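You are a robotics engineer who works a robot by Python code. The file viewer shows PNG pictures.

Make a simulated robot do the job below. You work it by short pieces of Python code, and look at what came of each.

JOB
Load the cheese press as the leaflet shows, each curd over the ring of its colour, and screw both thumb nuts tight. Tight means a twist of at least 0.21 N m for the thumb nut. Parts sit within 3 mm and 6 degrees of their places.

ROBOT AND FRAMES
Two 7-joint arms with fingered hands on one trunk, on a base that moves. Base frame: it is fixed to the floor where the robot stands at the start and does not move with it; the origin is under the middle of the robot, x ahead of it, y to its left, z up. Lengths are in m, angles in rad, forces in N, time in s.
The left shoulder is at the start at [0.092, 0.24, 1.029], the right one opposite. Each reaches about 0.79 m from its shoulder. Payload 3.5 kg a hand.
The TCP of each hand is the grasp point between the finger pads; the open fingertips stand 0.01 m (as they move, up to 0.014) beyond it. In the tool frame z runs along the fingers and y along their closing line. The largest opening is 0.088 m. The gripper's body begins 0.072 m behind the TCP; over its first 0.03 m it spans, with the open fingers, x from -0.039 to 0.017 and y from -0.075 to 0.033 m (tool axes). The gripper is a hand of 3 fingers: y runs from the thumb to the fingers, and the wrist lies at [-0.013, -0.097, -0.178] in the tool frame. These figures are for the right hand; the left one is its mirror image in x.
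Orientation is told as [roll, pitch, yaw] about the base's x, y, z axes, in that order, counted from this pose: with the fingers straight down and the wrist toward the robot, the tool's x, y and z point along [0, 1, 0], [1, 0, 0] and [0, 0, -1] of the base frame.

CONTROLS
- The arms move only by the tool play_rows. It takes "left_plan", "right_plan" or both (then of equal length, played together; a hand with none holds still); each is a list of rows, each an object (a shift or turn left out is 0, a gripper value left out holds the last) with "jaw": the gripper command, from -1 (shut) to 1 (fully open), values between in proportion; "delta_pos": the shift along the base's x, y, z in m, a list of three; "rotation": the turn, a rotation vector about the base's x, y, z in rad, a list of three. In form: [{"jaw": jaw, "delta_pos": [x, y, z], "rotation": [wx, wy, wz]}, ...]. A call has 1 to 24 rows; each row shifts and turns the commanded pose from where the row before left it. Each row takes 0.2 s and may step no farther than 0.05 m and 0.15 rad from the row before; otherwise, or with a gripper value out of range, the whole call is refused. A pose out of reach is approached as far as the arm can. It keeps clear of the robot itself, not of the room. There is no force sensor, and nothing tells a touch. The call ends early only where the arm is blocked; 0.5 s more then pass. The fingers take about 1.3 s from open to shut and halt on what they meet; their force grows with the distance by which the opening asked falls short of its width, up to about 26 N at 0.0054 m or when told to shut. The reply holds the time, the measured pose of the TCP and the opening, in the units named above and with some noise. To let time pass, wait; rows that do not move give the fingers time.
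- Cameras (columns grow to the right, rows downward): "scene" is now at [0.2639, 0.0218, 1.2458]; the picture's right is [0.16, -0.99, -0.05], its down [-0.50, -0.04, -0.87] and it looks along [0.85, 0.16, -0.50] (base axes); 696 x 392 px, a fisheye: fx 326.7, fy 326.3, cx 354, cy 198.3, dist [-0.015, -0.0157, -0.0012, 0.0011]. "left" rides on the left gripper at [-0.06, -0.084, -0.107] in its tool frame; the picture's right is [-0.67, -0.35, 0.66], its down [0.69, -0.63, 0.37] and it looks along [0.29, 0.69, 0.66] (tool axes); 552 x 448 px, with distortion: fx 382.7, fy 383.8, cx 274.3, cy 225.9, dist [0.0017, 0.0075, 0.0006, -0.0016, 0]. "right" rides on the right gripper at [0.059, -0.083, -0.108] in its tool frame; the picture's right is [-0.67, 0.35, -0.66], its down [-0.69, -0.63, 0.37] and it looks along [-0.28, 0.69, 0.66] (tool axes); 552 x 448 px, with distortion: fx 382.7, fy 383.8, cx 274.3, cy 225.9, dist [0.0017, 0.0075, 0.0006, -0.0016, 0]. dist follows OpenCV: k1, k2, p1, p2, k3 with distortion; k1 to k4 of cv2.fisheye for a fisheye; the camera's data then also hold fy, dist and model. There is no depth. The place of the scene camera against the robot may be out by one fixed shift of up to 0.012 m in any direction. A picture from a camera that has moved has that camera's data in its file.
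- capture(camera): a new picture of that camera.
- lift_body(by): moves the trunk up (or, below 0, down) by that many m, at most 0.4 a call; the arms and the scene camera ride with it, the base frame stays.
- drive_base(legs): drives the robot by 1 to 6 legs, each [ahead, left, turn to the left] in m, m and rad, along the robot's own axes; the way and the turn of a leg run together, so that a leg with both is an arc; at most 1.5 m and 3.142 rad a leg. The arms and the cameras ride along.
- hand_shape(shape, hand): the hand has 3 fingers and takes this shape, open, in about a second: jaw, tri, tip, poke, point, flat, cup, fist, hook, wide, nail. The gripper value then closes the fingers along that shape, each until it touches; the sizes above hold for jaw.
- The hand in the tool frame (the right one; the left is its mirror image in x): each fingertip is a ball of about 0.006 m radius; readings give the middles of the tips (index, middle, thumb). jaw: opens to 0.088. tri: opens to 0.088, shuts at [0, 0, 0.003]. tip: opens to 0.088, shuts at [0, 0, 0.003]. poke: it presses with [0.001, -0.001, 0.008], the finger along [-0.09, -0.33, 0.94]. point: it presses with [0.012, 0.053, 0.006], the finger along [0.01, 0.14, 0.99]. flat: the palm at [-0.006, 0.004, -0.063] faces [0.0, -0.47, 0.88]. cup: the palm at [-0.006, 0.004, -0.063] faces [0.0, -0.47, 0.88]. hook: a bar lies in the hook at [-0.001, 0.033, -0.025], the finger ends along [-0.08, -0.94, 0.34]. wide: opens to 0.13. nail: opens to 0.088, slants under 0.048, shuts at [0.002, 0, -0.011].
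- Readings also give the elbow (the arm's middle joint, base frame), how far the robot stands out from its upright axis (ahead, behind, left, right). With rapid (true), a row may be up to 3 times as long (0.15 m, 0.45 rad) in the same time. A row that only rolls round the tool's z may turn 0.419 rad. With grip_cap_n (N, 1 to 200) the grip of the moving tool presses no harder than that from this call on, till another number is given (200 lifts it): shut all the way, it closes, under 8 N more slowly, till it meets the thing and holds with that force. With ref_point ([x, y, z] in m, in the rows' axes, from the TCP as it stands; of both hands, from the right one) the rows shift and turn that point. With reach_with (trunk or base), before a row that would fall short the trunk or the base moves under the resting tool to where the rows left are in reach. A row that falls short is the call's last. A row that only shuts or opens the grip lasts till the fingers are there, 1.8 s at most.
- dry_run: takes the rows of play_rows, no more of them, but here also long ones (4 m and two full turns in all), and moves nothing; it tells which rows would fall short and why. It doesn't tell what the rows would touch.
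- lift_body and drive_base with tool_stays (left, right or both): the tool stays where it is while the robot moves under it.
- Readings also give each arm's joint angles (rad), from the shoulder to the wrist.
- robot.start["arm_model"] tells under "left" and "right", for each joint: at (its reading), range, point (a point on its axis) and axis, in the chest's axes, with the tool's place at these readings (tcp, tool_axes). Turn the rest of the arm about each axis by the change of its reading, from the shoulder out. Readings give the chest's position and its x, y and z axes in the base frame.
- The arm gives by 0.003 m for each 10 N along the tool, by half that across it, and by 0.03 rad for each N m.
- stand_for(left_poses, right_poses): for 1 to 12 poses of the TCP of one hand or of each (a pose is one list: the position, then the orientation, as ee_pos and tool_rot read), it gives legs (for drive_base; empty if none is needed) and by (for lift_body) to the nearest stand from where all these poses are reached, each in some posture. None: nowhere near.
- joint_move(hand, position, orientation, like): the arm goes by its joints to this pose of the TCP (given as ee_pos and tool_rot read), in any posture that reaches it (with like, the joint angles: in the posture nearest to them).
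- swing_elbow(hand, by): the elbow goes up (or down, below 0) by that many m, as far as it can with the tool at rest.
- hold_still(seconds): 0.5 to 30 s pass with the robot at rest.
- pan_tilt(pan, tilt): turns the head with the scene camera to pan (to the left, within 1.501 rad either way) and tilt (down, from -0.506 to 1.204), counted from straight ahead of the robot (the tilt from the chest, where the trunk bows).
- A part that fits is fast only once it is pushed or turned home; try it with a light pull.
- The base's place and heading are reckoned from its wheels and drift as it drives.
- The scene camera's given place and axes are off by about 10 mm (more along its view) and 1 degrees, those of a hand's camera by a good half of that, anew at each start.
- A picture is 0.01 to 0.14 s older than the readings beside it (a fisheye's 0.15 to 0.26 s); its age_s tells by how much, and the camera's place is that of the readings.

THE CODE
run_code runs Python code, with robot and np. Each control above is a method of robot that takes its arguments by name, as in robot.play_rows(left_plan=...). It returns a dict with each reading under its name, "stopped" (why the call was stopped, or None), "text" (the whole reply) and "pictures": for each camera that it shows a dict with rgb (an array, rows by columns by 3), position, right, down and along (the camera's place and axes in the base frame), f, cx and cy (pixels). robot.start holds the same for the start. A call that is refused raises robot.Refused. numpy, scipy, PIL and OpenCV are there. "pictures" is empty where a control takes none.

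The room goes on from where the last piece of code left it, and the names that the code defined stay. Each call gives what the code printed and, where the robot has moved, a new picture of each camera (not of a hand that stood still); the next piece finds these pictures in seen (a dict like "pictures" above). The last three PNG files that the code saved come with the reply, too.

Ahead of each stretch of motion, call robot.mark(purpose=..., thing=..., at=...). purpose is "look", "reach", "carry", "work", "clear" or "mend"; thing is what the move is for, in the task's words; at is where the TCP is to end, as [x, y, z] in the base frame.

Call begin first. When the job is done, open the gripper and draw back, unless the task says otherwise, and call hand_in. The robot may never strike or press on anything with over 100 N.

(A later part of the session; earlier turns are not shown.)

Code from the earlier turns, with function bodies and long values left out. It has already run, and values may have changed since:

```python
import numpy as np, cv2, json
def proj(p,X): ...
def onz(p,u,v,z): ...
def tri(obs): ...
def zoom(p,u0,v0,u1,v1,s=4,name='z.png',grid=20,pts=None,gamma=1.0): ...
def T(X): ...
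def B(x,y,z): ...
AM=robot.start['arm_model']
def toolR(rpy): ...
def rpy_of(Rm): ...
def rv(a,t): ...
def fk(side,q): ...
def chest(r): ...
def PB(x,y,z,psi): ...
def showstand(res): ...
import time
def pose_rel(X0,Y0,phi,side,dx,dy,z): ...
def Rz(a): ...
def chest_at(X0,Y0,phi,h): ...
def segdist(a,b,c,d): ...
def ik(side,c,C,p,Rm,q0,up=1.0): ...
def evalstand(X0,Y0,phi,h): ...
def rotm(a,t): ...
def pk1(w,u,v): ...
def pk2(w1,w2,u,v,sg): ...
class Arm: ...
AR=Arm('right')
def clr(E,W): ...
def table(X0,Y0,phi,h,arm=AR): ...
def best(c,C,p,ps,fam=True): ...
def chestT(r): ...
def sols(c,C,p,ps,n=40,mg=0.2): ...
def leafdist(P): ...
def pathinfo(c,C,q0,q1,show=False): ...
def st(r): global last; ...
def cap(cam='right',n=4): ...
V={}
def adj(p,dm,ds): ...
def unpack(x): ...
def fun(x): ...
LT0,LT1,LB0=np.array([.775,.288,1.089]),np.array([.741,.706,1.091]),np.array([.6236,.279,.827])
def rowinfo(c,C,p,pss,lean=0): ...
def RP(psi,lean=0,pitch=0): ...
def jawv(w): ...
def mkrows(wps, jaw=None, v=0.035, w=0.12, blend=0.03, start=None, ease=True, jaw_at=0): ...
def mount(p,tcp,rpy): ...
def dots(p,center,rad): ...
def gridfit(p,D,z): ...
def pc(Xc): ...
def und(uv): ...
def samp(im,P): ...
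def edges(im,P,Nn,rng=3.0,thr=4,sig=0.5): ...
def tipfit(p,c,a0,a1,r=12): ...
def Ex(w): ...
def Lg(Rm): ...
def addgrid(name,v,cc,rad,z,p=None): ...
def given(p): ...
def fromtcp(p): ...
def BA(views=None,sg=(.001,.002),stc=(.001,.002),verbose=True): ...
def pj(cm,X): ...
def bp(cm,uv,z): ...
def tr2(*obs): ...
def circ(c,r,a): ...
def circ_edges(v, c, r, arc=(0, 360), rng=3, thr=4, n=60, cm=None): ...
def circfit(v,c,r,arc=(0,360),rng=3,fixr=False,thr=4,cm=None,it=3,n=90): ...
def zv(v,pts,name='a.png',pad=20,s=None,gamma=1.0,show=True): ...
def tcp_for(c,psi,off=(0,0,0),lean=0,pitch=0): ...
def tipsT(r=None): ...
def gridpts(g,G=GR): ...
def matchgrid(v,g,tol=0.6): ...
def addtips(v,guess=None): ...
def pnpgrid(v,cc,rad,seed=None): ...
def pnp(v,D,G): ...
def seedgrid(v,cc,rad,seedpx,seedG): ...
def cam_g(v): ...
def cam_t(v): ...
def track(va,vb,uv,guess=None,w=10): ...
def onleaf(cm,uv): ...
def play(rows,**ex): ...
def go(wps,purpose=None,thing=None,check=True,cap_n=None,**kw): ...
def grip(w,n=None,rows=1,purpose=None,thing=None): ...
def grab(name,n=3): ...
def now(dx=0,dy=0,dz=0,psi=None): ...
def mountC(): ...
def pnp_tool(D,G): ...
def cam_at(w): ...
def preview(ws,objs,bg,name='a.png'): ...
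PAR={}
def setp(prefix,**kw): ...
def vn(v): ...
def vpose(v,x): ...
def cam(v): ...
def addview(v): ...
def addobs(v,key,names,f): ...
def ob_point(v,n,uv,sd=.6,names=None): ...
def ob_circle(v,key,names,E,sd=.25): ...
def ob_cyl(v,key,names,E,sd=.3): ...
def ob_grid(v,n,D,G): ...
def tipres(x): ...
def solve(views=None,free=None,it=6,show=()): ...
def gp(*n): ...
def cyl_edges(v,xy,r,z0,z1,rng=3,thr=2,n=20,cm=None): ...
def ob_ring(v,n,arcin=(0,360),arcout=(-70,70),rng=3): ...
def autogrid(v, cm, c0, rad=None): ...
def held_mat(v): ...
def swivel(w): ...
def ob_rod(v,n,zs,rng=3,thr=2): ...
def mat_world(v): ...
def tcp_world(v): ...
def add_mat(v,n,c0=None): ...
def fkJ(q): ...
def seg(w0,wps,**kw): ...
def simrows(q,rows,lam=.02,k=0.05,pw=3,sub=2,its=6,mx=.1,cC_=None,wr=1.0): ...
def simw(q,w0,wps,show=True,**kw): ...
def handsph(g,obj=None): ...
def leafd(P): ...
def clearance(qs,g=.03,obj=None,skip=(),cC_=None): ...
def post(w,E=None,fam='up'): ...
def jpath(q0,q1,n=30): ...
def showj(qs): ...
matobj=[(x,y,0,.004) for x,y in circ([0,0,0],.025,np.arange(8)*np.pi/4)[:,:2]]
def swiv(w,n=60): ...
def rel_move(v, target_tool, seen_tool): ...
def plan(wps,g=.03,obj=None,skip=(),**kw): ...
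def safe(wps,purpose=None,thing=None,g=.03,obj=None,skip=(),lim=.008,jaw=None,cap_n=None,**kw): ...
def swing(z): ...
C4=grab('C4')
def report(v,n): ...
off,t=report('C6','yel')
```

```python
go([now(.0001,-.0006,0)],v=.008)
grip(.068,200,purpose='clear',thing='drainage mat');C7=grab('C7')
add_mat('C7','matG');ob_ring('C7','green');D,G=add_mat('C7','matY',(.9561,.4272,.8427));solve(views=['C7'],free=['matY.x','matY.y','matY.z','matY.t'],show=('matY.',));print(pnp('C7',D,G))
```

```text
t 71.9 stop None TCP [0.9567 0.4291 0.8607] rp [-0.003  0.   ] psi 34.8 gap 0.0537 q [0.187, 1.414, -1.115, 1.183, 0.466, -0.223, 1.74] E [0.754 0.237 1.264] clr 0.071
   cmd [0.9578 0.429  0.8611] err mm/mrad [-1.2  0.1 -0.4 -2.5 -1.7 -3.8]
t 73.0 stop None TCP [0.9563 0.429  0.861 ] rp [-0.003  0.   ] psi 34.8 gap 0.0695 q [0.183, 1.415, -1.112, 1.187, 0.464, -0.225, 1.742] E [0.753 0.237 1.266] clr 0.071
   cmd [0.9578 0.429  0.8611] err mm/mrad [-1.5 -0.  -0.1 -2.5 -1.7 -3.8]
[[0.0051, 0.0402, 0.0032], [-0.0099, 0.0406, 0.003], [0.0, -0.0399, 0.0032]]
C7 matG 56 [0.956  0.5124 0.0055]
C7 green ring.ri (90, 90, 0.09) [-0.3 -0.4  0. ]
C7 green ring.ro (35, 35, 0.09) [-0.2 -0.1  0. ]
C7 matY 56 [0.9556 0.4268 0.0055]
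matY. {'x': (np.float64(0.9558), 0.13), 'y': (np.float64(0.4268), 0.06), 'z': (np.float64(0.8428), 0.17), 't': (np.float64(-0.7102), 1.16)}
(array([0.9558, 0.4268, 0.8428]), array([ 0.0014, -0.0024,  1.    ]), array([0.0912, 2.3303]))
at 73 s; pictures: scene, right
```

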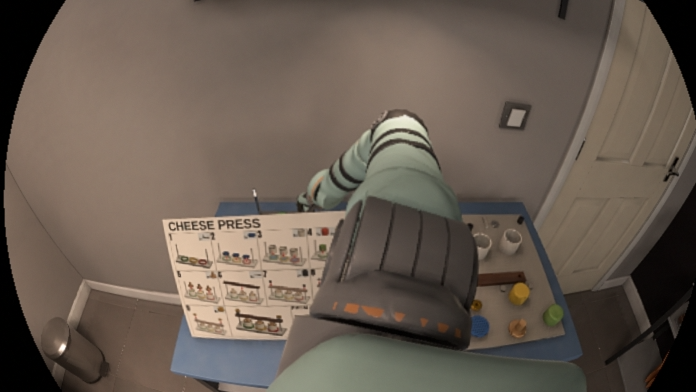

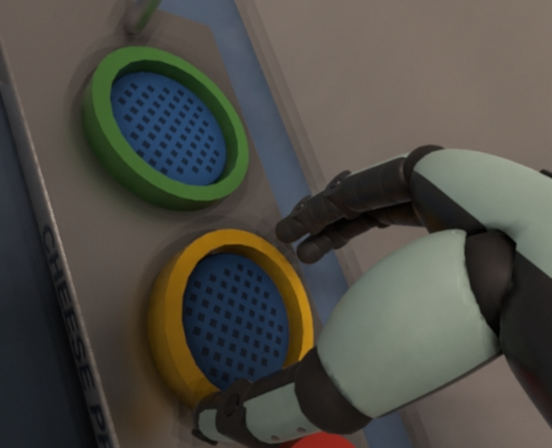

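```python
x,y,z,*_=now()
for X_,Z_,ps in((.975,1.003,55),(.985,1.003,60),(.975,1.003,40),(.96,1.005,20),(.985,1.003,75)):
    wps=[(x,y,.92,35),(x+.01,y-.02,.985,(35+ps)/2),(X_,.33,Z_,ps),(X_-.01,.23,Z_,ps),(.80,.08,.95,50),(.64,.015,.90,45,4),(.621,.012,.865,45,4)]
    cl,o=plan(wps,g=.035,blend=.02,v=.04);print('   q2',np.round(o[:,1],2),'q3',np.round(o[:,2],1))
```

```text
plan n 20 end q [-0.76  1.29 -1.49  1.64  1.36  1.58 -0.63] E [0.68 0.06 1.27] maxdq 0.31 mg 0.38 err 0.000 {'leaf': (0.014, 0, 16), 'wall': (0.035, 4, 6), 'table': (0.025, 19, 0), 'rodR': (0.016, 5, 2)}
   q2 [1.48 1.61 1.73 1.83 1.87 1.9  1.92 1.92 1.93 1.92 1.91 1.87 1.82 1.76 1.71 1.64 1.56 1.46 1.35 1.29] q3 [-1.1 -1.1 -1.2 -1.2 -1.  -1.1 -1.1 -1.2 -1.2 -1.3 -1.3 -1.4 -1.4 -1.5 -1.5 -1.5 -1.5 -1.5 -1.5 -1.5]
plan n 21 end q [-0.66  1.29 -1.63  1.64  1.38  1.66 -0.65] E [0.68 0.07 1.26] maxdq 0.23 mg 0.48 err 0.000 {'leaf': (0.014, 0, 16), 'wall': (0.028, 5, 6), 'table': (0.025, 20, 0), 'rodR': (0.015, 5, 2)}
   q2 [1.48 1.6  1.72 1.81 1.85 1.86 1.87 1.88 1.88 1.9  1.9  1.88 1.85 1.81 1.75 1.7  1.63 1.55 1.46 1.35 1.29] q3 [-1.1 -1.1 -1.2 -1.3 -1.2 -1.3 -1.3 -1.3 -1.4 -1.4 -1.5 -1.5 -1.6 -1.6 -1.6 -1.6 -1.6 -1.6 -1.6 -1.6 -1.6]
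plan n 20 end q [-1.08 -0.2   1.01  1.63 -1.82  1.11  1.33] E [0.32 0.05 1.17] maxdq 0.90 mg 0.05 err 0.430 {'leaf': (0.014, 0, 16), 'wall': (0.023, 5, 4), 'table': (0.025, 19, 0), 'rodR': (0.038, 4, 2)}
   q2 [ 1.48  1.61  1.73  1.84  1.84  1.75  1.56  1.    1.24  1.12  0.88  0.66  0.52  0.41  0.26  0.13 -0.   -0.12 -0.18 -0.2 ] q3 [-1.1 -1.1 -1.2 -1.2 -0.3  0.3  1.   1.2  0.6  0.6  0.6  0.8  0.8  0.9  0.9  1.   1.   1.   1.   1. ]
plan n 20 end q [-0.58  1.31 -1.73  1.67 -0.71 -1.71  2.95] E [0.69 0.09 1.26] maxdq 0.82 mg 0.05 err 0.366 {'leaf': (0.001, 16, 9), 'wall': (0.034, 3, 4), 'table': (0.026, 19, 0), 'rodR': (0.031, 6, 0), 'fol3': (0.043, 19, 2)}
   q2 [1.48 1.61 1.73 1.84 1.92 1.99 2.02 2.05 2.08 2.12 2.23 2.34 2.37 2.37 2.37 2.31 2.05 1.54 1.37 1.31] q3 [-1.1 -1.1 -1.2 -1.2 -1.1 -1.2 -1.5 -1.9 -2.3 -2.5 -2.5 -2.5 -2.5 -2.5 -2.5 -2.5 -2.5 -2.4 -2.1 -1.7]
plan n 23 end q [-0.64  1.29 -1.65  1.64  1.38  1.67 -0.65] E [0.68 0.07 1.26] maxdq 0.21 mg 0.50 err 0.000 {'leaf': (0.014, 0, 16), 'wall': (0.029, 7, 11), 'table': (0.025, 22, 0), 'rodR': (0.017, 7, 2)}
   q2 [1.48 1.6  1.68 1.74 1.79 1.81 1.81 1.79 1.8  1.8  1.81 1.85 1.87 1.87 1.84 1.8  1.75 1.7  1.63 1.55 1.46 1.35 1.29] q3 [-1.1 -1.1 -1.2 -1.3 -1.4 -1.3 -1.4 -1.4 -1.4 -1.4 -1.5 -1.5 -1.5 -1.6 -1.6 -1.6 -1.7 -1.7 -1.7 -1.7 -1.7 -1.7 -1.7]
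at 73 s; pictures: none, as the robot has not moved
```

```python
print(bp(cam('B2'),[[138,40],[181,168],[205,252]],.824),bp(cam('B1'),[[260.5,20],[260.5,200]],.824))
wps=[(x,y,.92,35),(x+.01,y-.02,.985,52),(.98,.33,1.004,70),(.972,.23,1.004,70),(.80,.08,.95,55),(.64,.015,.90,48,4),(.6215,.012,.865,48,4)]
safe(wps,'reach','drainage mat',g=.035,blend=.02,v=.04,jaw=.072,jaw_at=5)
D1=grab('D1');D,G=add_mat('D1','mat3',(.621,.012,.843));mt=pnp_tool(D,G);print(mt,last['right_fingertips'])
```

```text
[[1.0644 0.7334 0.824 ]
 [1.0697 0.5892 0.824 ]
 [1.0685 0.5041 0.824 ]] [[1.0649 0.7276 0.824 ]
 [1.0669 0.4018 0.824 ]]
plan n 22 end q [-0.64  1.29 -1.66  1.62  1.34  1.67 -0.67] E [0.68 0.07 1.26] maxdq 0.22 mg 0.50 err 0.000 {'leaf': (0.014, 0, 16), 'wall': (0.034, 6, 11), 'table': (0.025, 21, 0), 'rodR': (0.016, 6, 2)}
t 78.6 stop None TCP [0.6199 0.0108 0.8629] rp [-0.071  0.   ] psi 48.1 gap 0.0737 q [-0.614, 1.288, -1.695, 1.616, 1.344, 1.684, -0.665] E [0.686 0.083 1.26 ] clr 0.282
   cmd [0.6215 0.012  0.865 ] err mm/mrad [-1.6 -1.2 -2.1 -0.8 -0.9  2.3]
D1 mat3 54 [0.6199 0.0065 0.0054]
(array([-0.0018, -0.0028,  0.0227]), array([-0.071 , -0.0008, -0.9975])) [[0.0049, 0.0421, 0.0048], [-0.0103, 0.0417, 0.0043], [-0.0003, -0.0425, 0.0029]]
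at 79 s; pictures: scene, right
```

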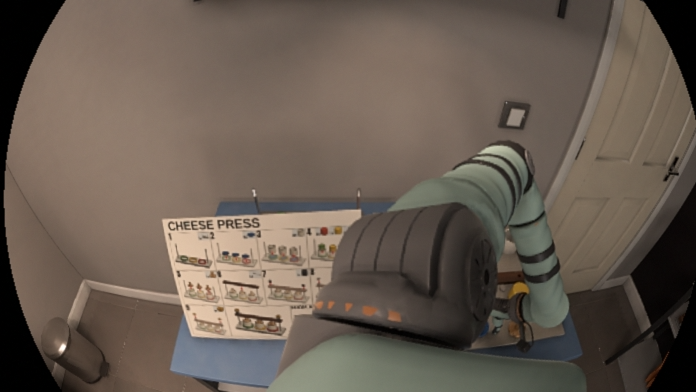

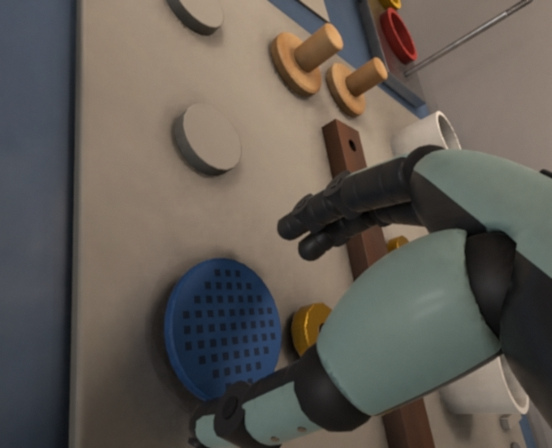

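```python
d=rel_move('D1',(-.0005,-.0012,-.0010),mt[0]);print(d)
go([now(*d)],'reach','drainage mat',v=.01)
grip(0,5);D2=grab('D2');hm=held_mat('D2')
x,y,z,*_=now();w=tcp_for((*gp('red.x','red.y'),.99),20,hm[0],4);w=(w[0]+.001,w[1]+.001,*w[2:]);print(w)
for mid in((.985,.33,1.004,70,4),(.98,.35,1.0,60,4)):
    wps=[(x,y,z+.035,48,4),(x+.03,y+.005,.91,50,4),(.82,.09,.96,58,4),(.972,.22,1.004,70,4),mid,(w[0]+.005,w[1]+.015,.965,45,4),(w[0],w[1]+.005,.93,25,4),(w[0],w[1],.885,20,4)]
    cl,o=plan(wps,obj=matobj,blend=.012,v=.04);print(np.round(o[-14:,:11],2))
```

```text
[ 0.0012 -0.0032 -0.0235]
t 80.0 stop None TCP [0.6222 0.0076 0.8405] rp [-0.071  0.   ] psi 48.1 gap 0.0737 q [-0.595, 1.223, -1.689, 1.518, 1.374, 1.646, -0.621] E [0.674 0.077 1.242] clr 0.279
   cmd [0.6227 0.0088 0.8415] err mm/mrad [-0.5 -1.2 -1.  -0.8 -0.9  2.3]
t 81.7 stop None TCP [0.6221 0.0075 0.8406] rp [-0.071  0.   ] psi 48.1 gap 0.0541 q [-0.595, 1.223, -1.689, 1.518, 1.374, 1.646, -0.621] E [0.674 0.077 1.242] clr 0.279
   cmd [0.6227 0.0088 0.8415] err mm/mrad [-0.6 -1.3 -0.9 -0.8 -0.9  2.3]
[[0.0052, 0.0315, 0.0043], [-0.0103, 0.0319, 0.0029], [-0.0003, -0.0341, 0.0031]]
D2 held 54 [-0.0007 -0.0015 -0.0013] [-0.0473 -0.0105 -0.9988]
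(np.float64(0.9578486255173292), np.float64(0.3441689740135856), np.float64(0.9886326475276109), 20, 4, 0)
plan n 24 end q [ 0.83  1.55 -2.23  1.39  2.81  0.43 -0.34] E [0.77 0.28 1.33] maxdq 0.85 mg 0.05 err 0.002 {'leaf': (0.014, 22, 16), 'wall': (0.033, 15, 11), 'table': (0.021, 0, 0), 'rodR': (0.013, 16, 2)}
[[-0.22  1.89 -1.55  1.39  0.98  1.04  0.32  0.74  0.18  1.4   0.24]
 [-0.16  1.88 -1.51  1.28  0.84  1.    0.48  0.74  0.18  1.39  0.23]
 [-0.1   1.86 -1.46  1.18  0.69  0.95  0.64  0.75  0.19  1.39  0.23]
 [-0.02  1.86 -1.41  1.21  0.63  0.82  0.76  0.75  0.19  1.39  0.22]
 [ 0.06  1.86 -1.36  1.22  0.52  0.71  0.91  0.75  0.2   1.39  0.21]
 [ 0.12  1.85 -1.33  1.26  0.5   0.57  1.03  0.75  0.2   1.38  0.19]
 [ 0.11  1.85 -1.31  1.34  0.67  0.41  1.03  0.75  0.2   1.39  0.17]
 [ 0.09  1.84 -1.26  1.41  0.93  0.26  0.92  0.75  0.2   1.38  0.15]
 [-0.02  1.82 -1.11  1.46  1.59  0.13  0.4   0.75  0.2   1.38  0.14]
 [ 0.27  1.81 -1.42  1.5   2.44  0.17 -0.36  0.75  0.21  1.38  0.12]
 [ 0.44  1.79 -1.62  1.52  2.78  0.25 -0.63  0.76  0.22  1.37  0.11]
 [ 0.72  1.74 -1.95  1.52  2.81  0.34 -0.63  0.76  0.23  1.37  0.1 ]
 [ 0.83  1.63 -2.16  1.45  2.81  0.41 -0.45  0.76  0.26  1.35  0.08]
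 [ 0.83  1.55 -2.23  1.39  2.81  0.43 -0.34  0.77  0.28  1.33  0.08]]
plan n 23 end q [ 0.83  1.55 -2.23  1.39  2.81  0.43 -0.34] E [0.77 0.28 1.33] maxdq 0.87 mg 0.05 err 0.002 {'leaf': (0.014, 21, 16), 'wall': (0.035, 15, 6), 'table': (0.021, 0, 0), 'rodR': (0.017, 14, 2)}
[[-0.27  1.89 -1.6   1.47  1.09  1.11  0.18  0.74  0.18  1.4   0.24]
 [-0.22  1.89 -1.55  1.39  0.98  1.04  0.32  0.74  0.18  1.4   0.24]
 [-0.16  1.88 -1.51  1.28  0.84  1.    0.48  0.74  0.18  1.39  0.23]
 [-0.1   1.86 -1.46  1.19  0.71  0.94  0.64  0.75  0.19  1.39  0.23]
 [-0.02  1.88 -1.41  1.27  0.71  0.76  0.76  0.75  0.19  1.39  0.21]
 [ 0.05  1.89 -1.35  1.32  0.69  0.58  0.9   0.75  0.2   1.4   0.19]
 [ 0.13  1.87 -1.31  1.35  0.62  0.41  1.09  0.75  0.2   1.39  0.18]
 [ 0.11  1.85 -1.27  1.41  0.86  0.25  1.    0.75  0.2   1.39  0.16]
 [-0.03  1.82 -1.09  1.47  1.58  0.12  0.42  0.75  0.2   1.38  0.14]
 [ 0.26  1.81 -1.41  1.5   2.44  0.17 -0.36  0.75  0.21  1.38  0.12]
 [ 0.44  1.79 -1.61  1.52  2.79  0.25 -0.63  0.76  0.22  1.37  0.11]
 [ 0.71  1.74 -1.95  1.52  2.81  0.34 -0.63  0.76  0.23  1.37  0.1 ]
 [ 0.83  1.63 -2.16  1.45  2.81  0.41 -0.45  0.76  0.26  1.35  0.08]
 [ 0.83  1.55 -2.23  1.39  2.81  0.43 -0.34  0.77  0.28  1.33  0.08]]
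at 82 s; pictures: scene, right
```

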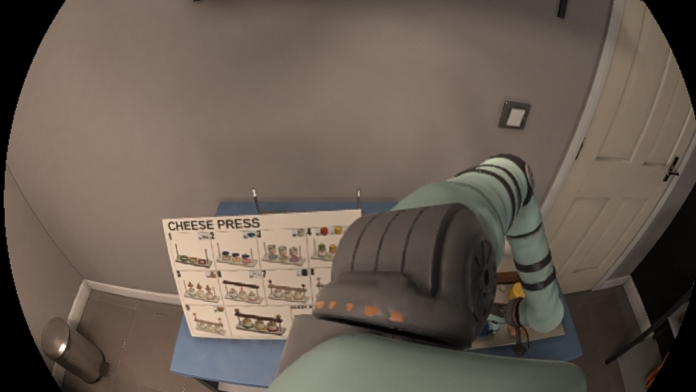

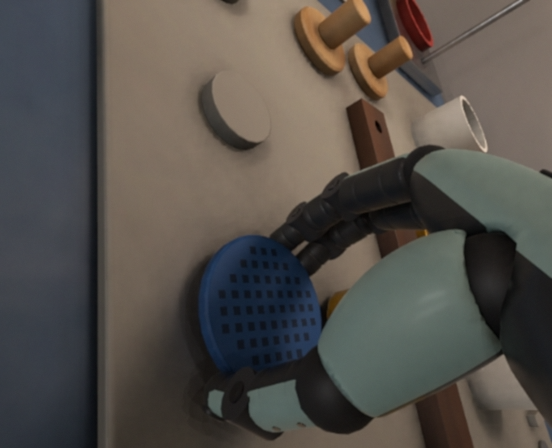

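```python
def score(q,w0,wps,g=.03,obj=None,skip=(),**kw):
    rows=seg(w0,wps,**kw);o=simrows(q,rows,lam=.01,its=5,k=.08)
    dq=np.abs(np.diff(np.vstack([q,o[:,:7]]),axis=0)).max();mg=np.minimum(o[:,:7]-AR.rg[:,0],AR.rg[:,1]-o[:,:7]).min();cl=clearance(o[:,:7],g,obj,skip)
    return dq,mg,cl,o
q=np.array(last['right_joint angles'])
for pit in(0,-3,-6,-9,3):
  for yy in(.36,.39):
    wps=[(x,y,z+.035,48,4),(x+.03,y+.005,.91,50,4),(.82,.09,.96,58,4),(.972,.22,1.004,70,4),(.98,.33,1.004,62,4,pit),(w[0]+.008,yy,.985,35,4,pit),(w[0],w[1]+.005,.94,22,4),(w[0],w[1],.885,20,4)]
    dq,mg,cl,o=score(q,now(),wps,obj=matobj,blend=.012,v=.04);print(pit,yy,round(dq,2),round(mg,2),np.round(o[-1,:11],2),cl)
```

```text
0 0.36 1.0 0.05 [ 0.81  1.56 -2.19  1.39  2.81  0.43 -0.37  0.77  0.27  1.33  0.08] {'leaf': (0.011, 21, 16), 'wall': (0.035, 15, 6), 'table': (0.022, 0, 0), 'rodR': (0.017, 14, 2)}
0 0.39 0.97 0.05 [ 0.93  1.52 -2.38  1.39  2.75  0.45 -0.21  0.77  0.29  1.33  0.08] {'leaf': (0.017, 21, 16), 'wall': (0.033, 17, 6), 'table': (0.022, 0, 0), 'rodR': (0.017, 14, 2)}
-3 0.36 0.71 0.05 [ 0.73  1.57 -2.08  1.4   2.81  0.43 -0.46  0.76  0.26  1.33  0.08] {'leaf': (0.006, 21, 16), 'wall': (0.036, 15, 6), 'table': (0.022, 0, 0), 'rodR': (0.015, 14, 2)}
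-3 0.39 0.9 0.05 [ 0.81  1.56 -2.2   1.39  2.81  0.43 -0.37  0.77  0.27  1.33  0.08] {'leaf': (0.011, 21, 16), 'wall': (0.036, 15, 6), 'table': (0.022, 0, 0), 'rodR': (0.015, 14, 2)}
-6 0.36 0.54 0.05 [ 0.67  1.59 -1.98  1.4   2.81  0.42 -0.54  0.76  0.26  1.33  0.08] {'leaf': (0.005, 21, 16), 'wall': (0.037, 14, 6), 'table': (0.022, 0, 0), 'rodR': (0.013, 14, 2)}
-6 0.39 0.71 0.05 [ 0.75  1.57 -2.11  1.4   2.81  0.43 -0.44  0.77  0.27  1.33  0.08] {'leaf': (0.007, 21, 16), 'wall': (0.037, 14, 6), 'table': (0.022, 0, 0), 'rodR': (0.013, 14, 2)}
-9 0.36 0.44 0.05 [ 0.65  1.59 -1.96  1.4   2.81  0.42 -0.56  0.76  0.26  1.33  0.08] {'leaf': (0.005, 22, 16), 'wall': (0.038, 15, 4), 'table': (0.021, 0, 0), 'rodR': (0.013, 15, 2)}
-9 0.39 0.54 0.05 [ 0.71  1.58 -2.05  1.4   2.81  0.42 -0.49  0.76  0.26  1.33  0.08] {'leaf': (0.006, 22, 16), 'wall': (0.038, 15, 4), 'table': (0.021, 0, 0), 'rodR': (0.014, 15, 2)}
3 0.36 0.33 0.52 [-0.1   1.55 -0.91  1.39  0.46 -0.47  2.05  0.75  0.19  1.3   0.07] {'leaf': (0.017, 21, 16), 'wall': (0.034, 15, 6), 'table': (0.022, 0, 0), 'rodR': (0.017, 22, 12)}
3 0.39 0.6 0.13 [ 0.68  1.58 -2.    1.4   0.   -0.42  2.83  0.76  0.26  1.33  0.08] {'leaf': (0.017, 21, 16), 'wall': (0.034, 15, 6), 'table': (0.022, 0, 0), 'rodR': (0.017, 22, 12)}
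at 82 s; pictures: none, as the robot has not moved
```

```python
safe([(x,y,z+.035,48,4),(x+.03,y+.005,.91,50,4),(.82,.09,.96,58,4),(.972,.22,1.004,70,4),(.98,.30,1.004,66,4,1),(.975,.345,1.0,56,4,3)],'carry','drainage mat',obj=matobj,blend=.012,v=.04)
D3=grab('D3');q=np.array(last['right_joint angles']);hm=held_mat('D3')
for pit in(1,2,3,4,5,6):
    wps=[(w[0]+.008,.36,.985,35,4,pit),(w[0],w[1]+.005,.94,22,4),(w[0],w[1],.885,20,4)]
    dq,mg,cl,o=score(q,now(),wps,obj=matobj,blend=.012,v=.03,w=.1);print(pit,round(dq,2),round(mg,2),np.round(o[-1,:11],2),cl)
```

```text
plan n 17 end q [ 0.16  1.89 -1.31  1.39  0.45  0.3   1.36] E [0.75 0.2  1.4 ] maxdq 0.23 mg 0.52 err 0.000 {'wall': (0.036, 16, 6), 'table': (0.021, 0, 0), 'rodR': (0.017, 15, 2)}
t 86.1 stop None TCP [0.9742 0.3456 0.9986] rp [-0.07   0.049] psi 56.2 gap 0.0532 q [0.136, 1.894, -1.286, 1.405, 0.496, 0.293, 1.323] E [0.745 0.206 1.403] clr 0.176
   cmd [0.975 0.345 1.   ] err mm/mrad [-0.8  0.6 -1.4  2.7 -2.   2.6]
D3 held 54 [-0.     -0.0018 -0.001 ] [-0.0433 -0.0039 -0.9991]
1 1.0 0.05 [ 0.86  1.55 -2.27  1.41  2.8   0.45 -0.32  0.77  0.28  1.33  0.08] {'leaf': (0.012, 6, 16), 'wall': (0.034, 2, 6), 'rodR': (0.019, 8, 12)}
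2 0.51 0.46 [-0.44  1.3  -0.24  1.39  0.69 -0.63  1.49  0.72  0.14  1.25  0.06] {'leaf': (0.015, 7, 16), 'wall': (0.035, 2, 6), 'rodR': (0.019, 8, 12)}
3 0.25 0.67 [-0.27  1.49 -0.65  1.4   0.55 -0.52  1.87  0.74  0.17  1.29  0.07] {'leaf': (0.015, 7, 16), 'wall': (0.037, 0, 6), 'rodR': (0.019, 8, 12)}
4 0.38 0.57 [ 0.26  1.61 -1.42  1.42  0.24 -0.44  2.43  0.76  0.22  1.32  0.07] {'leaf': (0.015, 7, 16), 'wall': (0.037, 1, 6), 'rodR': (0.019, 8, 12)}
5 0.72 0.06 [ 0.7   1.59 -2.03  1.41 -0.01 -0.44  2.86  0.76  0.26  1.33  0.08] {'leaf': (0.015, 7, 16), 'wall': (0.037, 1, 6), 'rodR': (0.019, 8, 12)}
6 0.91 0.05 [ 2.37  2.52 -2.52  1.64  0.61 -0.71  1.38  0.7   0.11  1.31  0.2 ] {'wall': (-0.03, 9, 1), 'rodR': (0.027, 0, 2)}
at 86 s; pictures: scene, right
```

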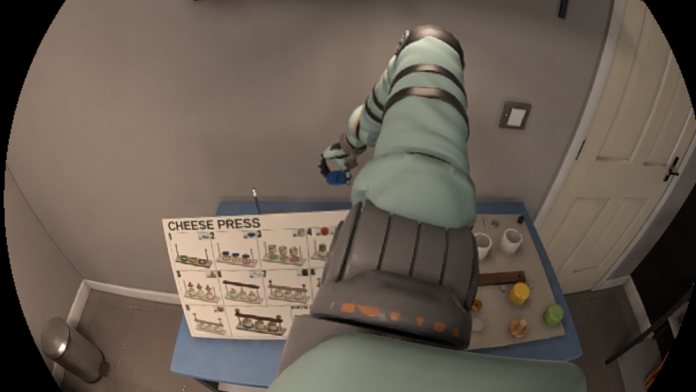

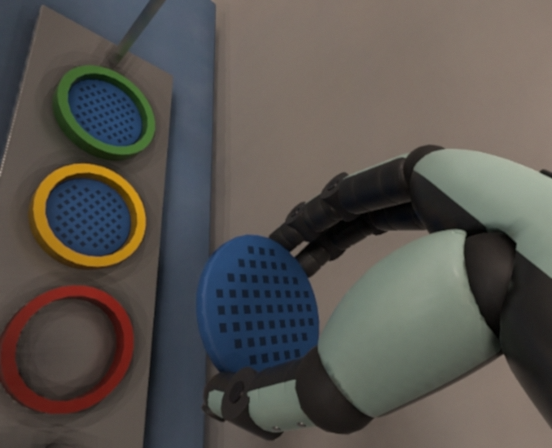

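```python
add_mat('D3','matG');add_mat('D3','matY')
for n in('green','yel'): ob_ring('D3',n)
ob_ring('D3','red',(0,360));ob_rod('D3','rodL',[(.86,.90)],2.5);solve(show=('red.','yel.','green.','dm','ring.'))
w=tcp_for((*gp('red.x','red.y'),.99),20,hm[0],3);w=(w[0]+.001,w[1]+.0008,*w[2:]);print(w)
safe([(w[0]+.008,.36,.985,35,4,3.3),(w[0],w[1]+.003,.94,22,3),(w[0],w[1],.92,20,3)],'carry','drainage mat',obj=matobj,blend=.012,v=.03,w=.1)
plan([now(dz=-.058)],obj=matobj);D4=grab('D4')
```

```text
D3 matG 57 [0.9568 0.5111 0.0055]
D3 matY 57 [0.9563 0.4254 0.0055]
D3 green ring.ri (89, 90, 0.1) [ 0.5 -1.7  0. ]
D3 green ring.ro (35, 35, 0.1) [-0. -0.  0.]
D3 yel ring.ri (90, 90, 0.09) [ 0.5 -1.5  0. ]
D3 yel ring.ro (35, 35, 0.06) [0.  0.1 0. ]
D3 red ring.ri (90, 90, 0.12) [ 0.5 -1.3  0. ]
D3 red ring.ro (35, 35, 0.05) [0. 0. 0.]
poor: [('B2', 'rodL', 1.7)]
red. {'x': (np.float64(0.956), 0.92), 'y': (np.float64(0.342), 0.44)}
yel. {'x': (np.float64(0.9564), 0.93), 'y': (np.float64(0.4271), 0.39)}
green. {'x': (np.float64(0.9567), 0.97), 'y': (np.float64(0.5121), 0.39)}
dm {'x': (np.float64(-0.0024), 0.32), 'y': (np.float64(-0.0022), 0.43), 'z': (np.float64(0.0056), 1.33), 'a': (np.float64(-0.0083), 1.56), 'b': (np.float64(0.0149), 0.91), 'c': (np.float64(-0.0025), 1.53)}
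ring. {'z': (np.float64(0.8492), 0.82), 'ri': (np.float64(0.0295), 0.05), 'ro': (np.float64(0.036), 0.06)}
(np.float64(0.9587360571395777), np.float64(0.3433808815032011), np.float64(0.9889879824411483), 20, 3, 0)
plan n 8 end q [-0.15  1.67 -0.89  1.5   0.46 -0.45  2.13] E [0.75 0.19 1.34] maxdq 0.28 mg 0.67 err 0.000 {'leaf': (0.019, 7, 16), 'wall': (0.037, 2, 6), 'rodR': (0.026, 7, 22)}
t 88.2 stop None TCP [0.9581 0.341  0.9183] rp [-0.053  0.003] psi 20.1 gap 0.0532 q [0.03, 1.698, -1.131, 1.497, 0.38, -0.415, 2.244] E [0.754 0.207 1.343] clr 0.089
   cmd [0.9587 0.3434 0.92  ] err mm/mrad [-0.6 -2.4 -1.7 -1.6  2.6  2. ]
plan n 3 end q [ 0.03  1.5  -1.11  1.31  0.31 -0.4   2.22] E [0.75 0.21 1.28] maxdq 0.10 mg 0.76 err 0.000 {'leaf': (0.019, 2, 16), 'wall': (0.044, 0, 6), 'table': (0.021, 2, 0), 'rodR': (0.013, 2, 12)}
at 88 s; pictures: scene, right
```

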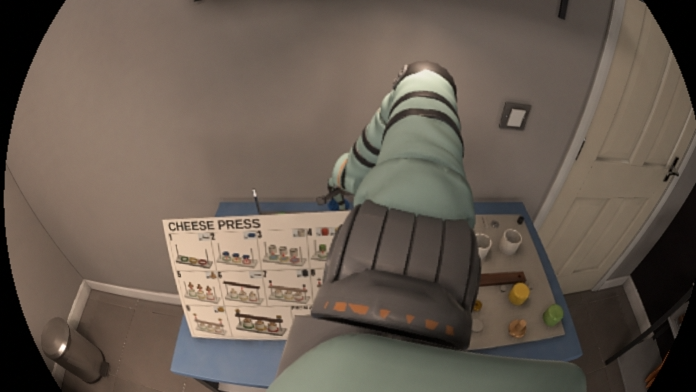

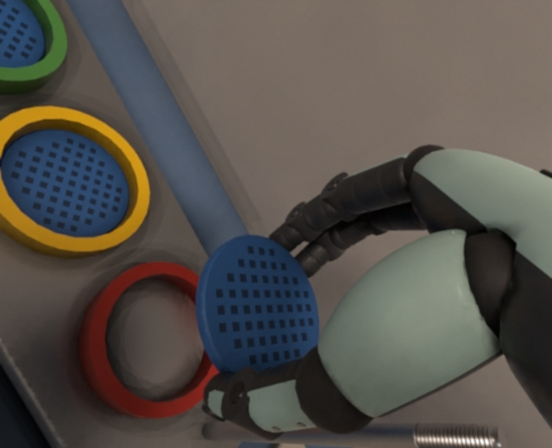

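```python
add_mat('D4','matY');ob_ring('D4','yel',(-120,130));ob_ring('D4','red',(30,215),(40,130));solve(views=['D4'],free=[]);off,t=report('D4','red')
go([now(-off[0],-off[1],.862-t[2])],v=.018)
D5=grab('D5');add_mat('D5','matY');ob_ring('D5','yel',(-120,130));ob_ring('D5','red',(125,200),(95,180));solve(views=['D5'],free=[]);off,t=report('D5','red');print(mat_world('D5'))
```

```text
D4 matY 57 [0.956  0.4273 0.0055]
D4 yel ring.ri (60, 60, 0.08) [-0.1  0.5  0. ]
D4 yel ring.ro (35, 35, 0.05) [0.1 0.  0. ]
D4 red ring.ri (44, 46, 0.09) [-0.1  0.6  0. ]
D4 red ring.ro (22, 22, 0.11) [-0.1  0.   0. ]
D4 held 54 [-0.     -0.0018 -0.0009] [-0.0427 -0.0023 -0.9991]
D4 mat [0.9562 0.3409 0.9197] off mm [ 0.204  -1.0419] tcp [0.9579 0.3415 0.9188] tcp-cmd [-0.8789 -1.8573 -1.165 ]
t 89.5 stop None TCP [0.9572 0.3435 0.8626] rp [-0.053  0.003] psi 20.1 gap 0.0532 q [0.033, 1.51, -1.114, 1.319, 0.323, -0.408, 2.213] E [0.752 0.208 1.288] clr 0.065
   cmd [0.9585 0.3444 0.8632] err mm/mrad [-1.4 -0.9 -0.6 -1.6  2.6  2. ]
D5 matY 56 [0.956  0.4269 0.0055]
D5 yel ring.ri (63, 63, 0.09) [-0.1  0.1  0. ]
D5 yel ring.ro (35, 35, 0.05) [ 0.1 -0.   0. ]
D5 red ring.ri (19, 19, 0.12) [-0.3  0.4  0. ]
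D5 red ring.ro (17, 17, 0.1) [ 0.2 -0.   0. ]
D5 held 54 [-0.     -0.0017 -0.0009] [-0.0419 -0.0025 -0.9991]
D5 mat [0.9557 0.3428 0.8638] off mm [-0.3     0.7944] tcp [0.9573 0.3433 0.8629] tcp-cmd [-1.1908 -1.0994 -0.2384]
D5 held 54 [-0.     -0.0017 -0.0009] [-0.0419 -0.0025 -0.9991]
(array([0.9557, 0.3428, 0.8638]), array([-0.0024,  0.0113,  0.9999]))
at 89 s; pictures: scene, right
```

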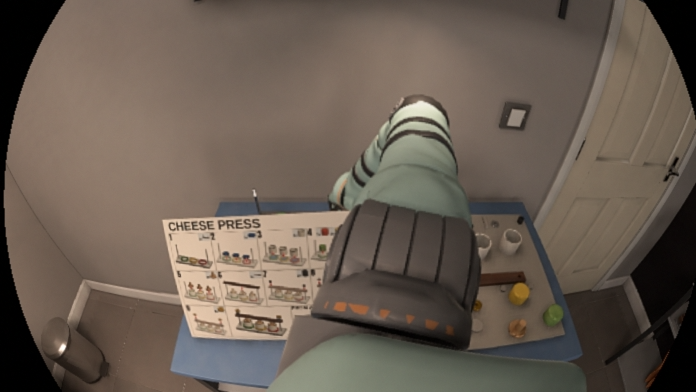

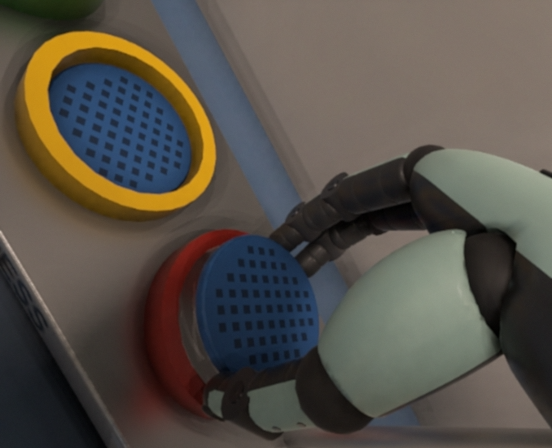

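```python
go([now(.0003,-.0012,-.0016)],v=.008)
D6=grab('D6');add_mat('D6','matY');ob_ring('D6','yel',(-120,130));ob_ring('D6','red',(125,200),(95,180));solve(views=['D6'],free=[]);off,t=report('D6','red')
if np.linalg.norm(off)<.0008:
    grip(.066,200,purpose='clear',thing='drainage mat');D7=grab('D7')
    add_mat('D7','matY');ob_ring('D7','yel',(-120,130));D,G=add_mat('D7','matR',(.956,.342,.8427));solve(views=['D7'],free=['matR.x','matR.y','matR.z','matR.t'],show=('matR.',));print(pnp('D7',D,G))
```

```text
t 90.0 stop None TCP [0.9574 0.342  0.8614] rp [-0.053  0.003] psi 20.1 gap 0.0532 q [0.03, 1.504, -1.11, 1.311, 0.316, -0.403, 2.215] E [0.751 0.209 1.287] clr 0.064
   cmd [0.9588 0.3432 0.8616] err mm/mrad [-1.5 -1.2 -0.2 -1.6  2.6  2. ]
D6 matY 56 [0.956  0.4268 0.0055]
D6 yel ring.ri (63, 63, 0.08) [-0.1 -0.   0. ]
D6 yel ring.ro (35, 35, 0.05) [ 0.1 -0.   0. ]
D6 red ring.ri (19, 19, 0.13) [-0.2  0.2  0. ]
D6 red ring.ro (17, 17, 0.09) [ 0.2 -0.   0. ]
D6 held 54 [-0.     -0.0017 -0.0008] [-0.0415 -0.0028 -0.9991]
D6 mat [0.9561 0.3416 0.8622] off mm [ 0.148  -0.3254] tcp [0.9577 0.3422 0.8614] tcp-cmd [-1.0915 -1.0024 -0.1889]
t 91.2 stop None TCP [0.9575 0.342  0.8616] rp [-0.053  0.002] psi 20.1 gap 0.0671 q [0.03, 1.504, -1.11, 1.311, 0.316, -0.403, 2.215] E [0.75  0.208 1.286] clr 0.064
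   cmd [0.9588 0.3432 0.8616] err mm/mrad [-1.4 -1.2  0.  -1.3  1.7  2. ]
[[0.0048, 0.0379, 0.0046], [-0.0092, 0.0398, 0.0026], [-0.0002, -0.0388, 0.0027]]
D7 matY 56 [0.9558 0.4268 0.0055]
D7 yel ring.ri (63, 63, 0.08) [-0.3 -0.   0. ]
D7 yel ring.ro (35, 35, 0.06) [0.1 0.  0. ]
D7 matR 55 [0.9555 0.3418 0.0055]
matR. {'x': (np.float64(0.956), 0.12), 'y': (np.float64(0.3416), 0.05), 'z': (np.float64(0.8425), 0.16), 't': (np.float64(-0.539), 1.13)}
(array([0.956 , 0.3416, 0.8425]), array([-0.001 , -0.0017,  1.    ]), array([0.1215, 2.304 ]))
at 91 s; pictures: scene, right
```

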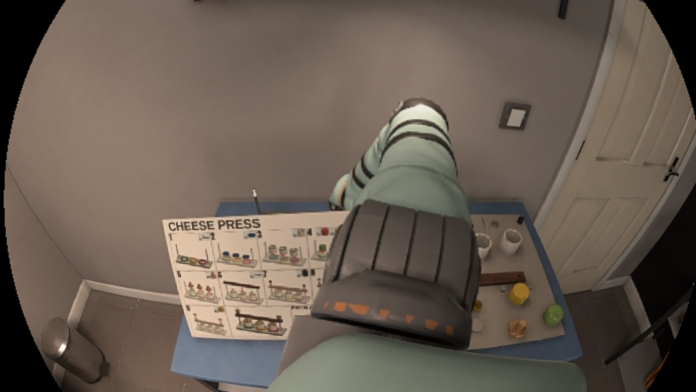

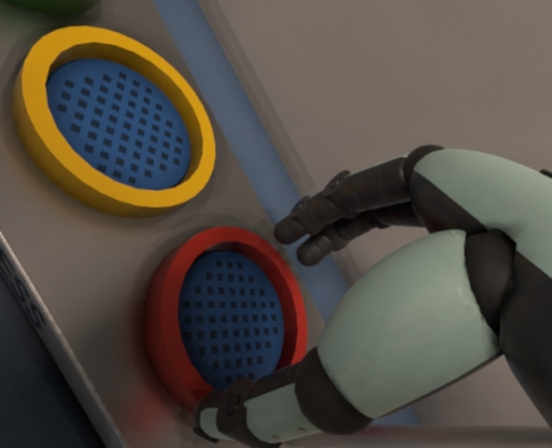

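```python
AK=np.array([[[0,-a[2],a[1]],[a[2],0,-a[0]],[-a[1],a[0],0]] for a in AR.A]);AK2=AK@AK;TCP0=np.array(AM['right']['tcp']);I3=np.eye(3)
def fkJ(q):
    d=np.asarray(q)-AR.at;Rs=I3+np.sin(d)[:,None,None]*AK+(1-np.cos(d))[:,None,None]*AK2;ts=AR.P-np.einsum('nij,nj->ni',Rs,AR.P)
    RR=np.empty((7,3,3));TT=np.empty((7,3));Rm=I3;t=np.zeros(3)
    for i in range(7): RR[i]=Rm;TT[i]=t;t=Rm@ts[i]+t;Rm=Rm@Rs[i]
    pts=np.einsum('nij,nj->ni',RR,AR.P)+TT;ax=np.einsum('nij,nj->ni',RR,AR.A);p=Rm@TCP0+t;e=p-pts
    J=np.array([ax[:,1]*e[:,2]-ax[:,2]*e[:,1],ax[:,2]*e[:,0]-ax[:,0]*e[:,2],ax[:,0]*e[:,1]-ax[:,1]*e[:,0],ax[:,0],ax[:,1],ax[:,2]])
    return p,Rm@AR.R,pts,J
def leafd(P):
    u=LT0-LB0;v=LT1-LT0;v=v/np.linalg.norm(v);L=np.linalg.norm(u);u=u/L;d=P-LB0
    a=np.clip(d@u,0,L);b=np.clip(d@v,0,.42);e=np.linalg.norm(d-a[...,None]*u-b[...,None]*v,axis=-1)
    w=np.linalg.norm(np.maximum(np.stack([P[...,0]-(.80-.3*np.clip(P[...,2]-.83,0,.2)*.3),.36-P[...,1],P[...,2]-1.02],-1),0),axis=-1)+(P[...,0]<.7)
    return np.minimum(e,w)
def search(make,grid,g=.03,obj=None,skip=(),lim=.01,top=4,**kw):
    import itertools
    q=np.array(last['right_joint angles']);res=[]
    for a in itertools.product(*grid):
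        dq,mg,cl,o=score(q,now(),make(*a),g,obj,skip,**kw);c=min([b[0] for n,b in cl.items() if n!='table']+[.045])
        res.append((max(dq,.22)+3*max(0,.3-mg)+60*max(0,lim+.006-c)+20*o[:,11].max(),a,round(dq,2),round(mg,2),np.round(o[-1,:10],2),cl))
    res.sort(key=lambda r:r[0])
    for r_ in res[:top]: print(round(r_[0],2),*r_[1:])
    return res
x,y,z,*_=now();t0=time.time()
mk=lambda pit,ps:[(x,y,.92,20,3),(x,y+.003,.94,22,3),(x+.008,.36,.985,35,4,pit),(.975,.335,1.003,56,3,pit),(.975,.28,1.004,66,2,1),(.93,.19,.985,65),(.897,.157,.93,60),(.897,.156,.905,60)]
res=search(mk,[(2,2.5,3,3.5,4,4.5),(0,)],g=.035,blend=.012,v=.04,top=6);print(time.time()-t0)
```

```text
0.44 (3, 0) 0.32 0.66 [-0.24  1.64 -1.56  1.23  1.06  1.03  0.33  0.74  0.16  1.33] {'leaf': (0.032, 0, 25), 'wall': (0.034, 6, 6), 'table': (0.041, 0, 0), 'rodR': (0.014, 0, 12), 'm1': (0.017, 14, 0)}
0.58 (3.5, 0) 0.46 0.47 [ 0.14  1.61 -2.09  1.22  1.17  1.18  0.26  0.75  0.19  1.32] {'leaf': (0.032, 0, 25), 'wall': (0.034, 6, 6), 'table': (0.041, 0, 0), 'rodR': (0.014, 0, 12), 'm1': (0.017, 14, 0)}
0.73 (2.5, 0) 0.5 0.26 [-0.77  1.57 -0.77  1.21  0.81  0.81  0.5   0.72  0.12  1.33] {'leaf': (0.032, 0, 25), 'wall': (0.034, 5, 6), 'table': (0.041, 0, 0), 'rodR': (0.014, 0, 12), 'm1': (0.017, 14, 0)}
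1.12 (4, 0) 0.61 0.22 [ 0.28  1.58 -2.31  1.22  1.23  1.25  0.23  0.76  0.2   1.31] {'leaf': (0.032, 0, 25), 'wall': (0.034, 6, 6), 'table': (0.041, 0, 0), 'rodR': (0.014, 0, 12), 'm1': (0.017, 14, 0)}
2.17 (4.5, 0) 0.99 0.05 [-0.98  1.01  0.31  1.2   2.63 -0.68 -1.25  0.64  0.03  1.26] {'leaf': (0.032, 0, 25), 'wall': (0.034, 4, 6), 'table': (0.041, 0, 0), 'rodR': (0.014, 0, 12), 'm1': (0.017, 14, 0)}
3.2 (2, 0) 0.68 0.05 [-1.02  1.17  0.09  1.2  -0.34  0.6   1.26  0.66  0.04  1.29] {'leaf': (0.032, 0, 25), 'wall': (0.034, 5, 6), 'table': (0.041, 0, 0), 'rodR': (0.014, 0, 12), 'm1': (0.017, 14, 0)}
0.5384607315063477
at 91 s; pictures: none, as the robot has not moved
```

```python
safe(mk(3,0),'reach','mould',g=.035,blend=.012,v=.04,jaw=.076,jaw_at=7)
E1_=grab('E1');zoom(E1_,100,200,360,448,4,'a.png')
```

```text
plan n 15 end q [-0.24  1.64 -1.56  1.23  1.06  1.03  0.33] E [0.74 0.16 1.33] maxdq 0.32 mg 0.66 err 0.000 {'leaf': (0.032, 0, 25), 'wall': (0.034, 6, 6), 'table': (0.041, 0, 0), 'rodR': (0.014, 0, 12), 'm1': (0.017, 14, 0)}
t 95.3 stop None TCP [0.8965 0.1539 0.905 ] rp [0. 0.] psi 59.9 gap 0.0768 q [-0.513, 1.62, -1.175, 1.22, 0.974, 0.937, 0.386] E [0.732 0.146 1.333] clr 0.215
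   cmd [0.897 0.156 0.905] err mm/mrad [-0.5 -2.1  0.   0.   0.  -1.2]
at 95 s; pictures: scene, right, a.png
```

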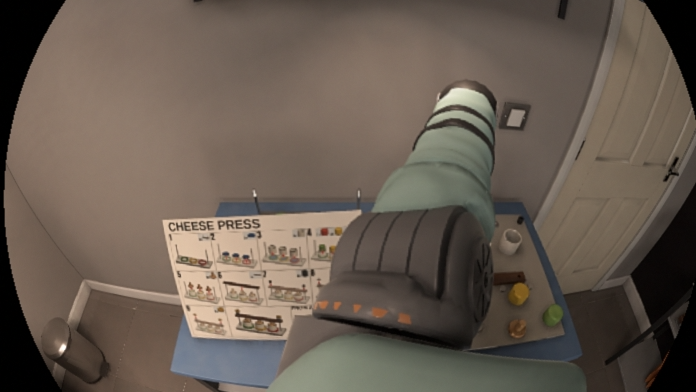

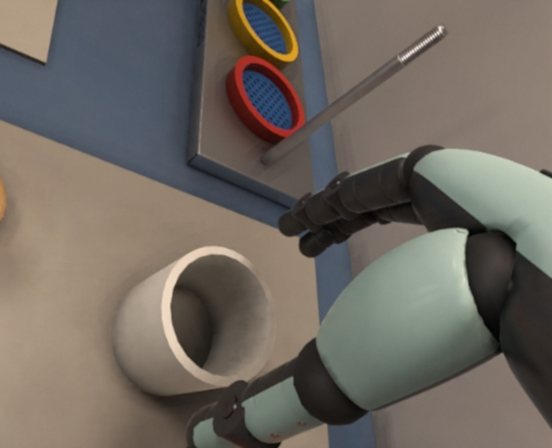

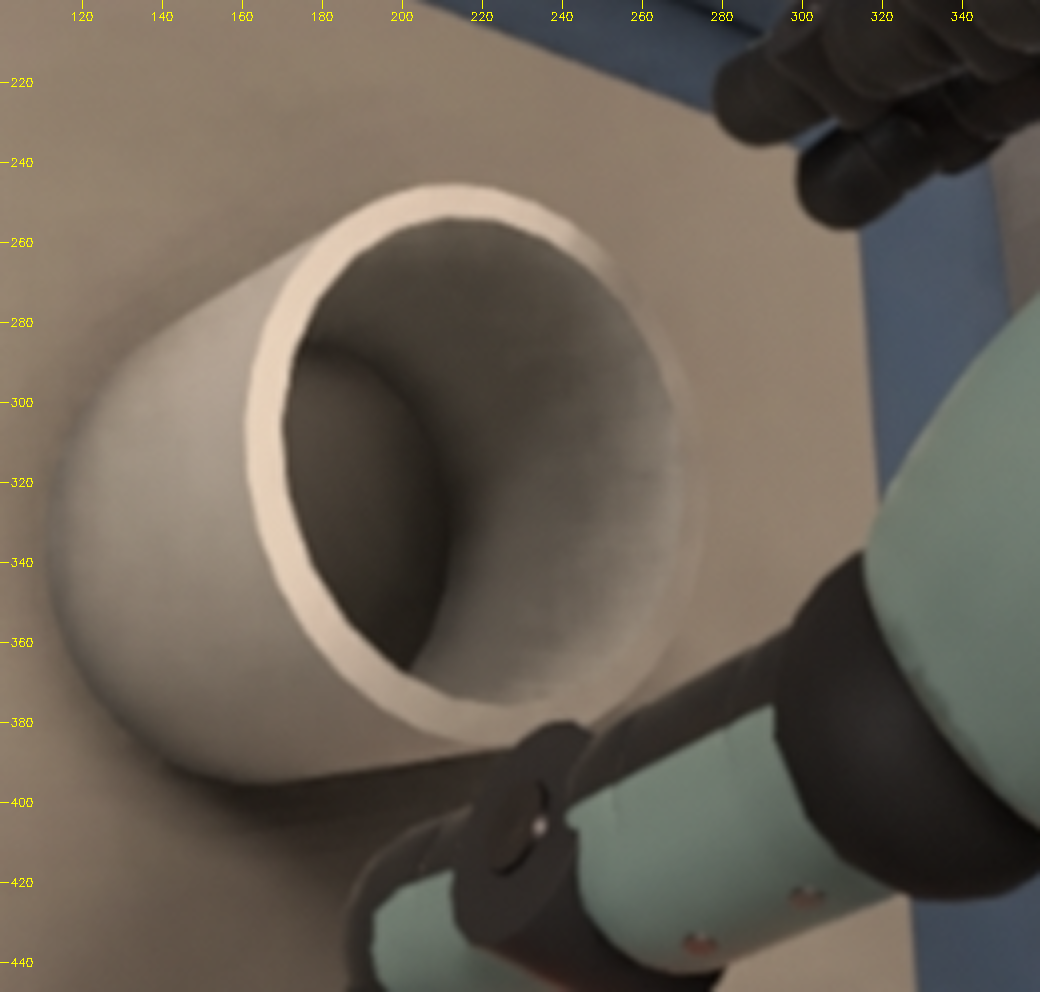

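```python
ob_ring('E1','red',(0,360),(-70,70),rng=4);ob_ring('E1','yel',(90,300),None,rng=4)
c0=bp(cam('E1'),(219,315),.879)
ci,ri,Ei,inf=circfit('E1',c0,.0255,(20,250),rng=6);print(ci,ri,inf)
co,ro,Eo,inf=circfit('E1',ci,ri+.0035,(40,230),rng=3);print(co,ro,inf)
setp('mould.',z=.879,ri=ri,ro=ro);setp('m1.',x=ci[0],y=ci[1])
def ob_rim(v,n,zn='mould.z',arcin=(20,250),arcout=(40,230),rng=3):
    c0=gp(n+'.x',n+'.y',zn);out=[]
    for rn,arc in(('mould.ri',arcin),('mould.ro',arcout)):
        if arc is None: continue
        c1,_,E,inf=circfit(v,c0,PAR[rn],arc,rng if rn=='mould.ri' else 2.5,fixr=True);ob_circle(v,n+rn,[n+'.x',n+'.y',zn,rn],E);out.append(E);print(v,n,rn,inf,np.round((c1-c0)*1000,1));c0=c1
    return np.vstack(out)
Ea=ob_rim('E1','m1');Eb=ob_rim('B1','m1',arcin=(-80,80),arcout=(-80,80),rng=6)
Ec=ob_rod('E1','rodR',[(.88,.95)],4);ob_point('E1','rodR',(442,31),.7)
solve(show=('mould.','m1.','rodR','rodL'))
zv('E1',np.vstack([Ea,pj(cam('E1'),circ(gp('m1.x','m1.y')@np.eye(2,3)+[0,0,.829],PAR['mould.ro'],np.linspace(0,6.28,50)))]));zv('B1',Eb,'b.png');zv('E1',np.vstack([Ec[-3:],[[442,31]]]),'c.png')
```

```text
E1 red ring.ri (60, 90, 0.15) [-0.   0.2  0. ]
E1 red ring.ro (34, 35, 0.1) [ 0.2 -0.2  0. ]
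E1 yel ring.ri (47, 47, 0.13) [-0.1 -0.1  0. ]
[0.8945 0.1559 0.879 ] 0.026798848449763213 (36, 45, 0.2)
[0.8949 0.1579 0.879 ] 0.02856945020790253 (46, 47, 0.06)
E1 m1 mould.ri (36, 45, 0.2) [-0.  0.  0.]
E1 m1 mould.ro (46, 47, 0.06) [0.4 2.  0. ]
B1 m1 mould.ri (13, 13, 0.09) [-0.7  0.7  0. ]
Traceback (most recent call last):
  File "code81", line 11, in ob_rim
    c1,_,E,inf=circfit(v,c0,PAR[rn],arc,rng if rn=='mould.ri' else 2.5,fixr=True);ob_circle(v,n+rn,[n+'.x',n+'.y',zn,rn],E);out.append(E);print(v,n,rn,inf,np.round((c1-c0)*1000,1));c0=c1
               ~~~~~~~^^^^^^^^^^^^^^^^^^^^^^^^^^^^^^^^^^^^^^^^^^^^^^^^^^^^^^^^^^^
  File "code38", line 26, in circfit
    E=circ_edges(v,c,r,arc,rng if k==0 else min(rng,2.5),thr,n,cm);X=bp(cm,E,c[2])[:,:2]
                                                                     ~~^^^^^^^^^^^
  File "code38", line 10, in bp
    d=und(uv)@cm[0].T;X=cm[1]+d*((z-cm[1][2])/d[:,2])[:,None];return X if np.ndim(uv)>1 else X[0]
      ~~~^^^^
  File "code36", line 7, in und
    q=cv2.undistortPoints(np.array(uv,float).reshape(-1,1,2),KR,DR).reshape(-1,2);d=np.c_[q,np.ones(len(q))];return d/np.linalg.norm(d,axis=1)[:,None]
      ~~~~~~~~~~~~~~~~~~~^^^^^^^^^^^^^^^^^^^^^^^^^^^^^^^^^^^^^^^^^^
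cv2.error: OpenCV(4.12.0) /io/opencv/modules/calib3d/src/undistort.dispatch.cpp:347: error: (-215:Assertion failed) CV_IS_MAT(_src) && CV_IS_MAT(_dst) && (_src->rows == 1 || _src->cols == 1) && (_dst->rows == 1 || _dst->cols == 1) && _src->cols + _src->rows - 1 == _dst->rows + _dst->cols - 1 && (CV_MAT_TYPE(_src->type) == CV_32FC2 || CV_MAT_TYPE(_src->type) == CV_64FC2) && (CV_MAT_TYPE(_dst->type) == CV_32FC2 || CV_MAT_TYPE(_dst->type) == CV_64FC2) in function 'cvUndistortPointsInternal'
at 95 s; pictures: none, as the robot has not moved
```

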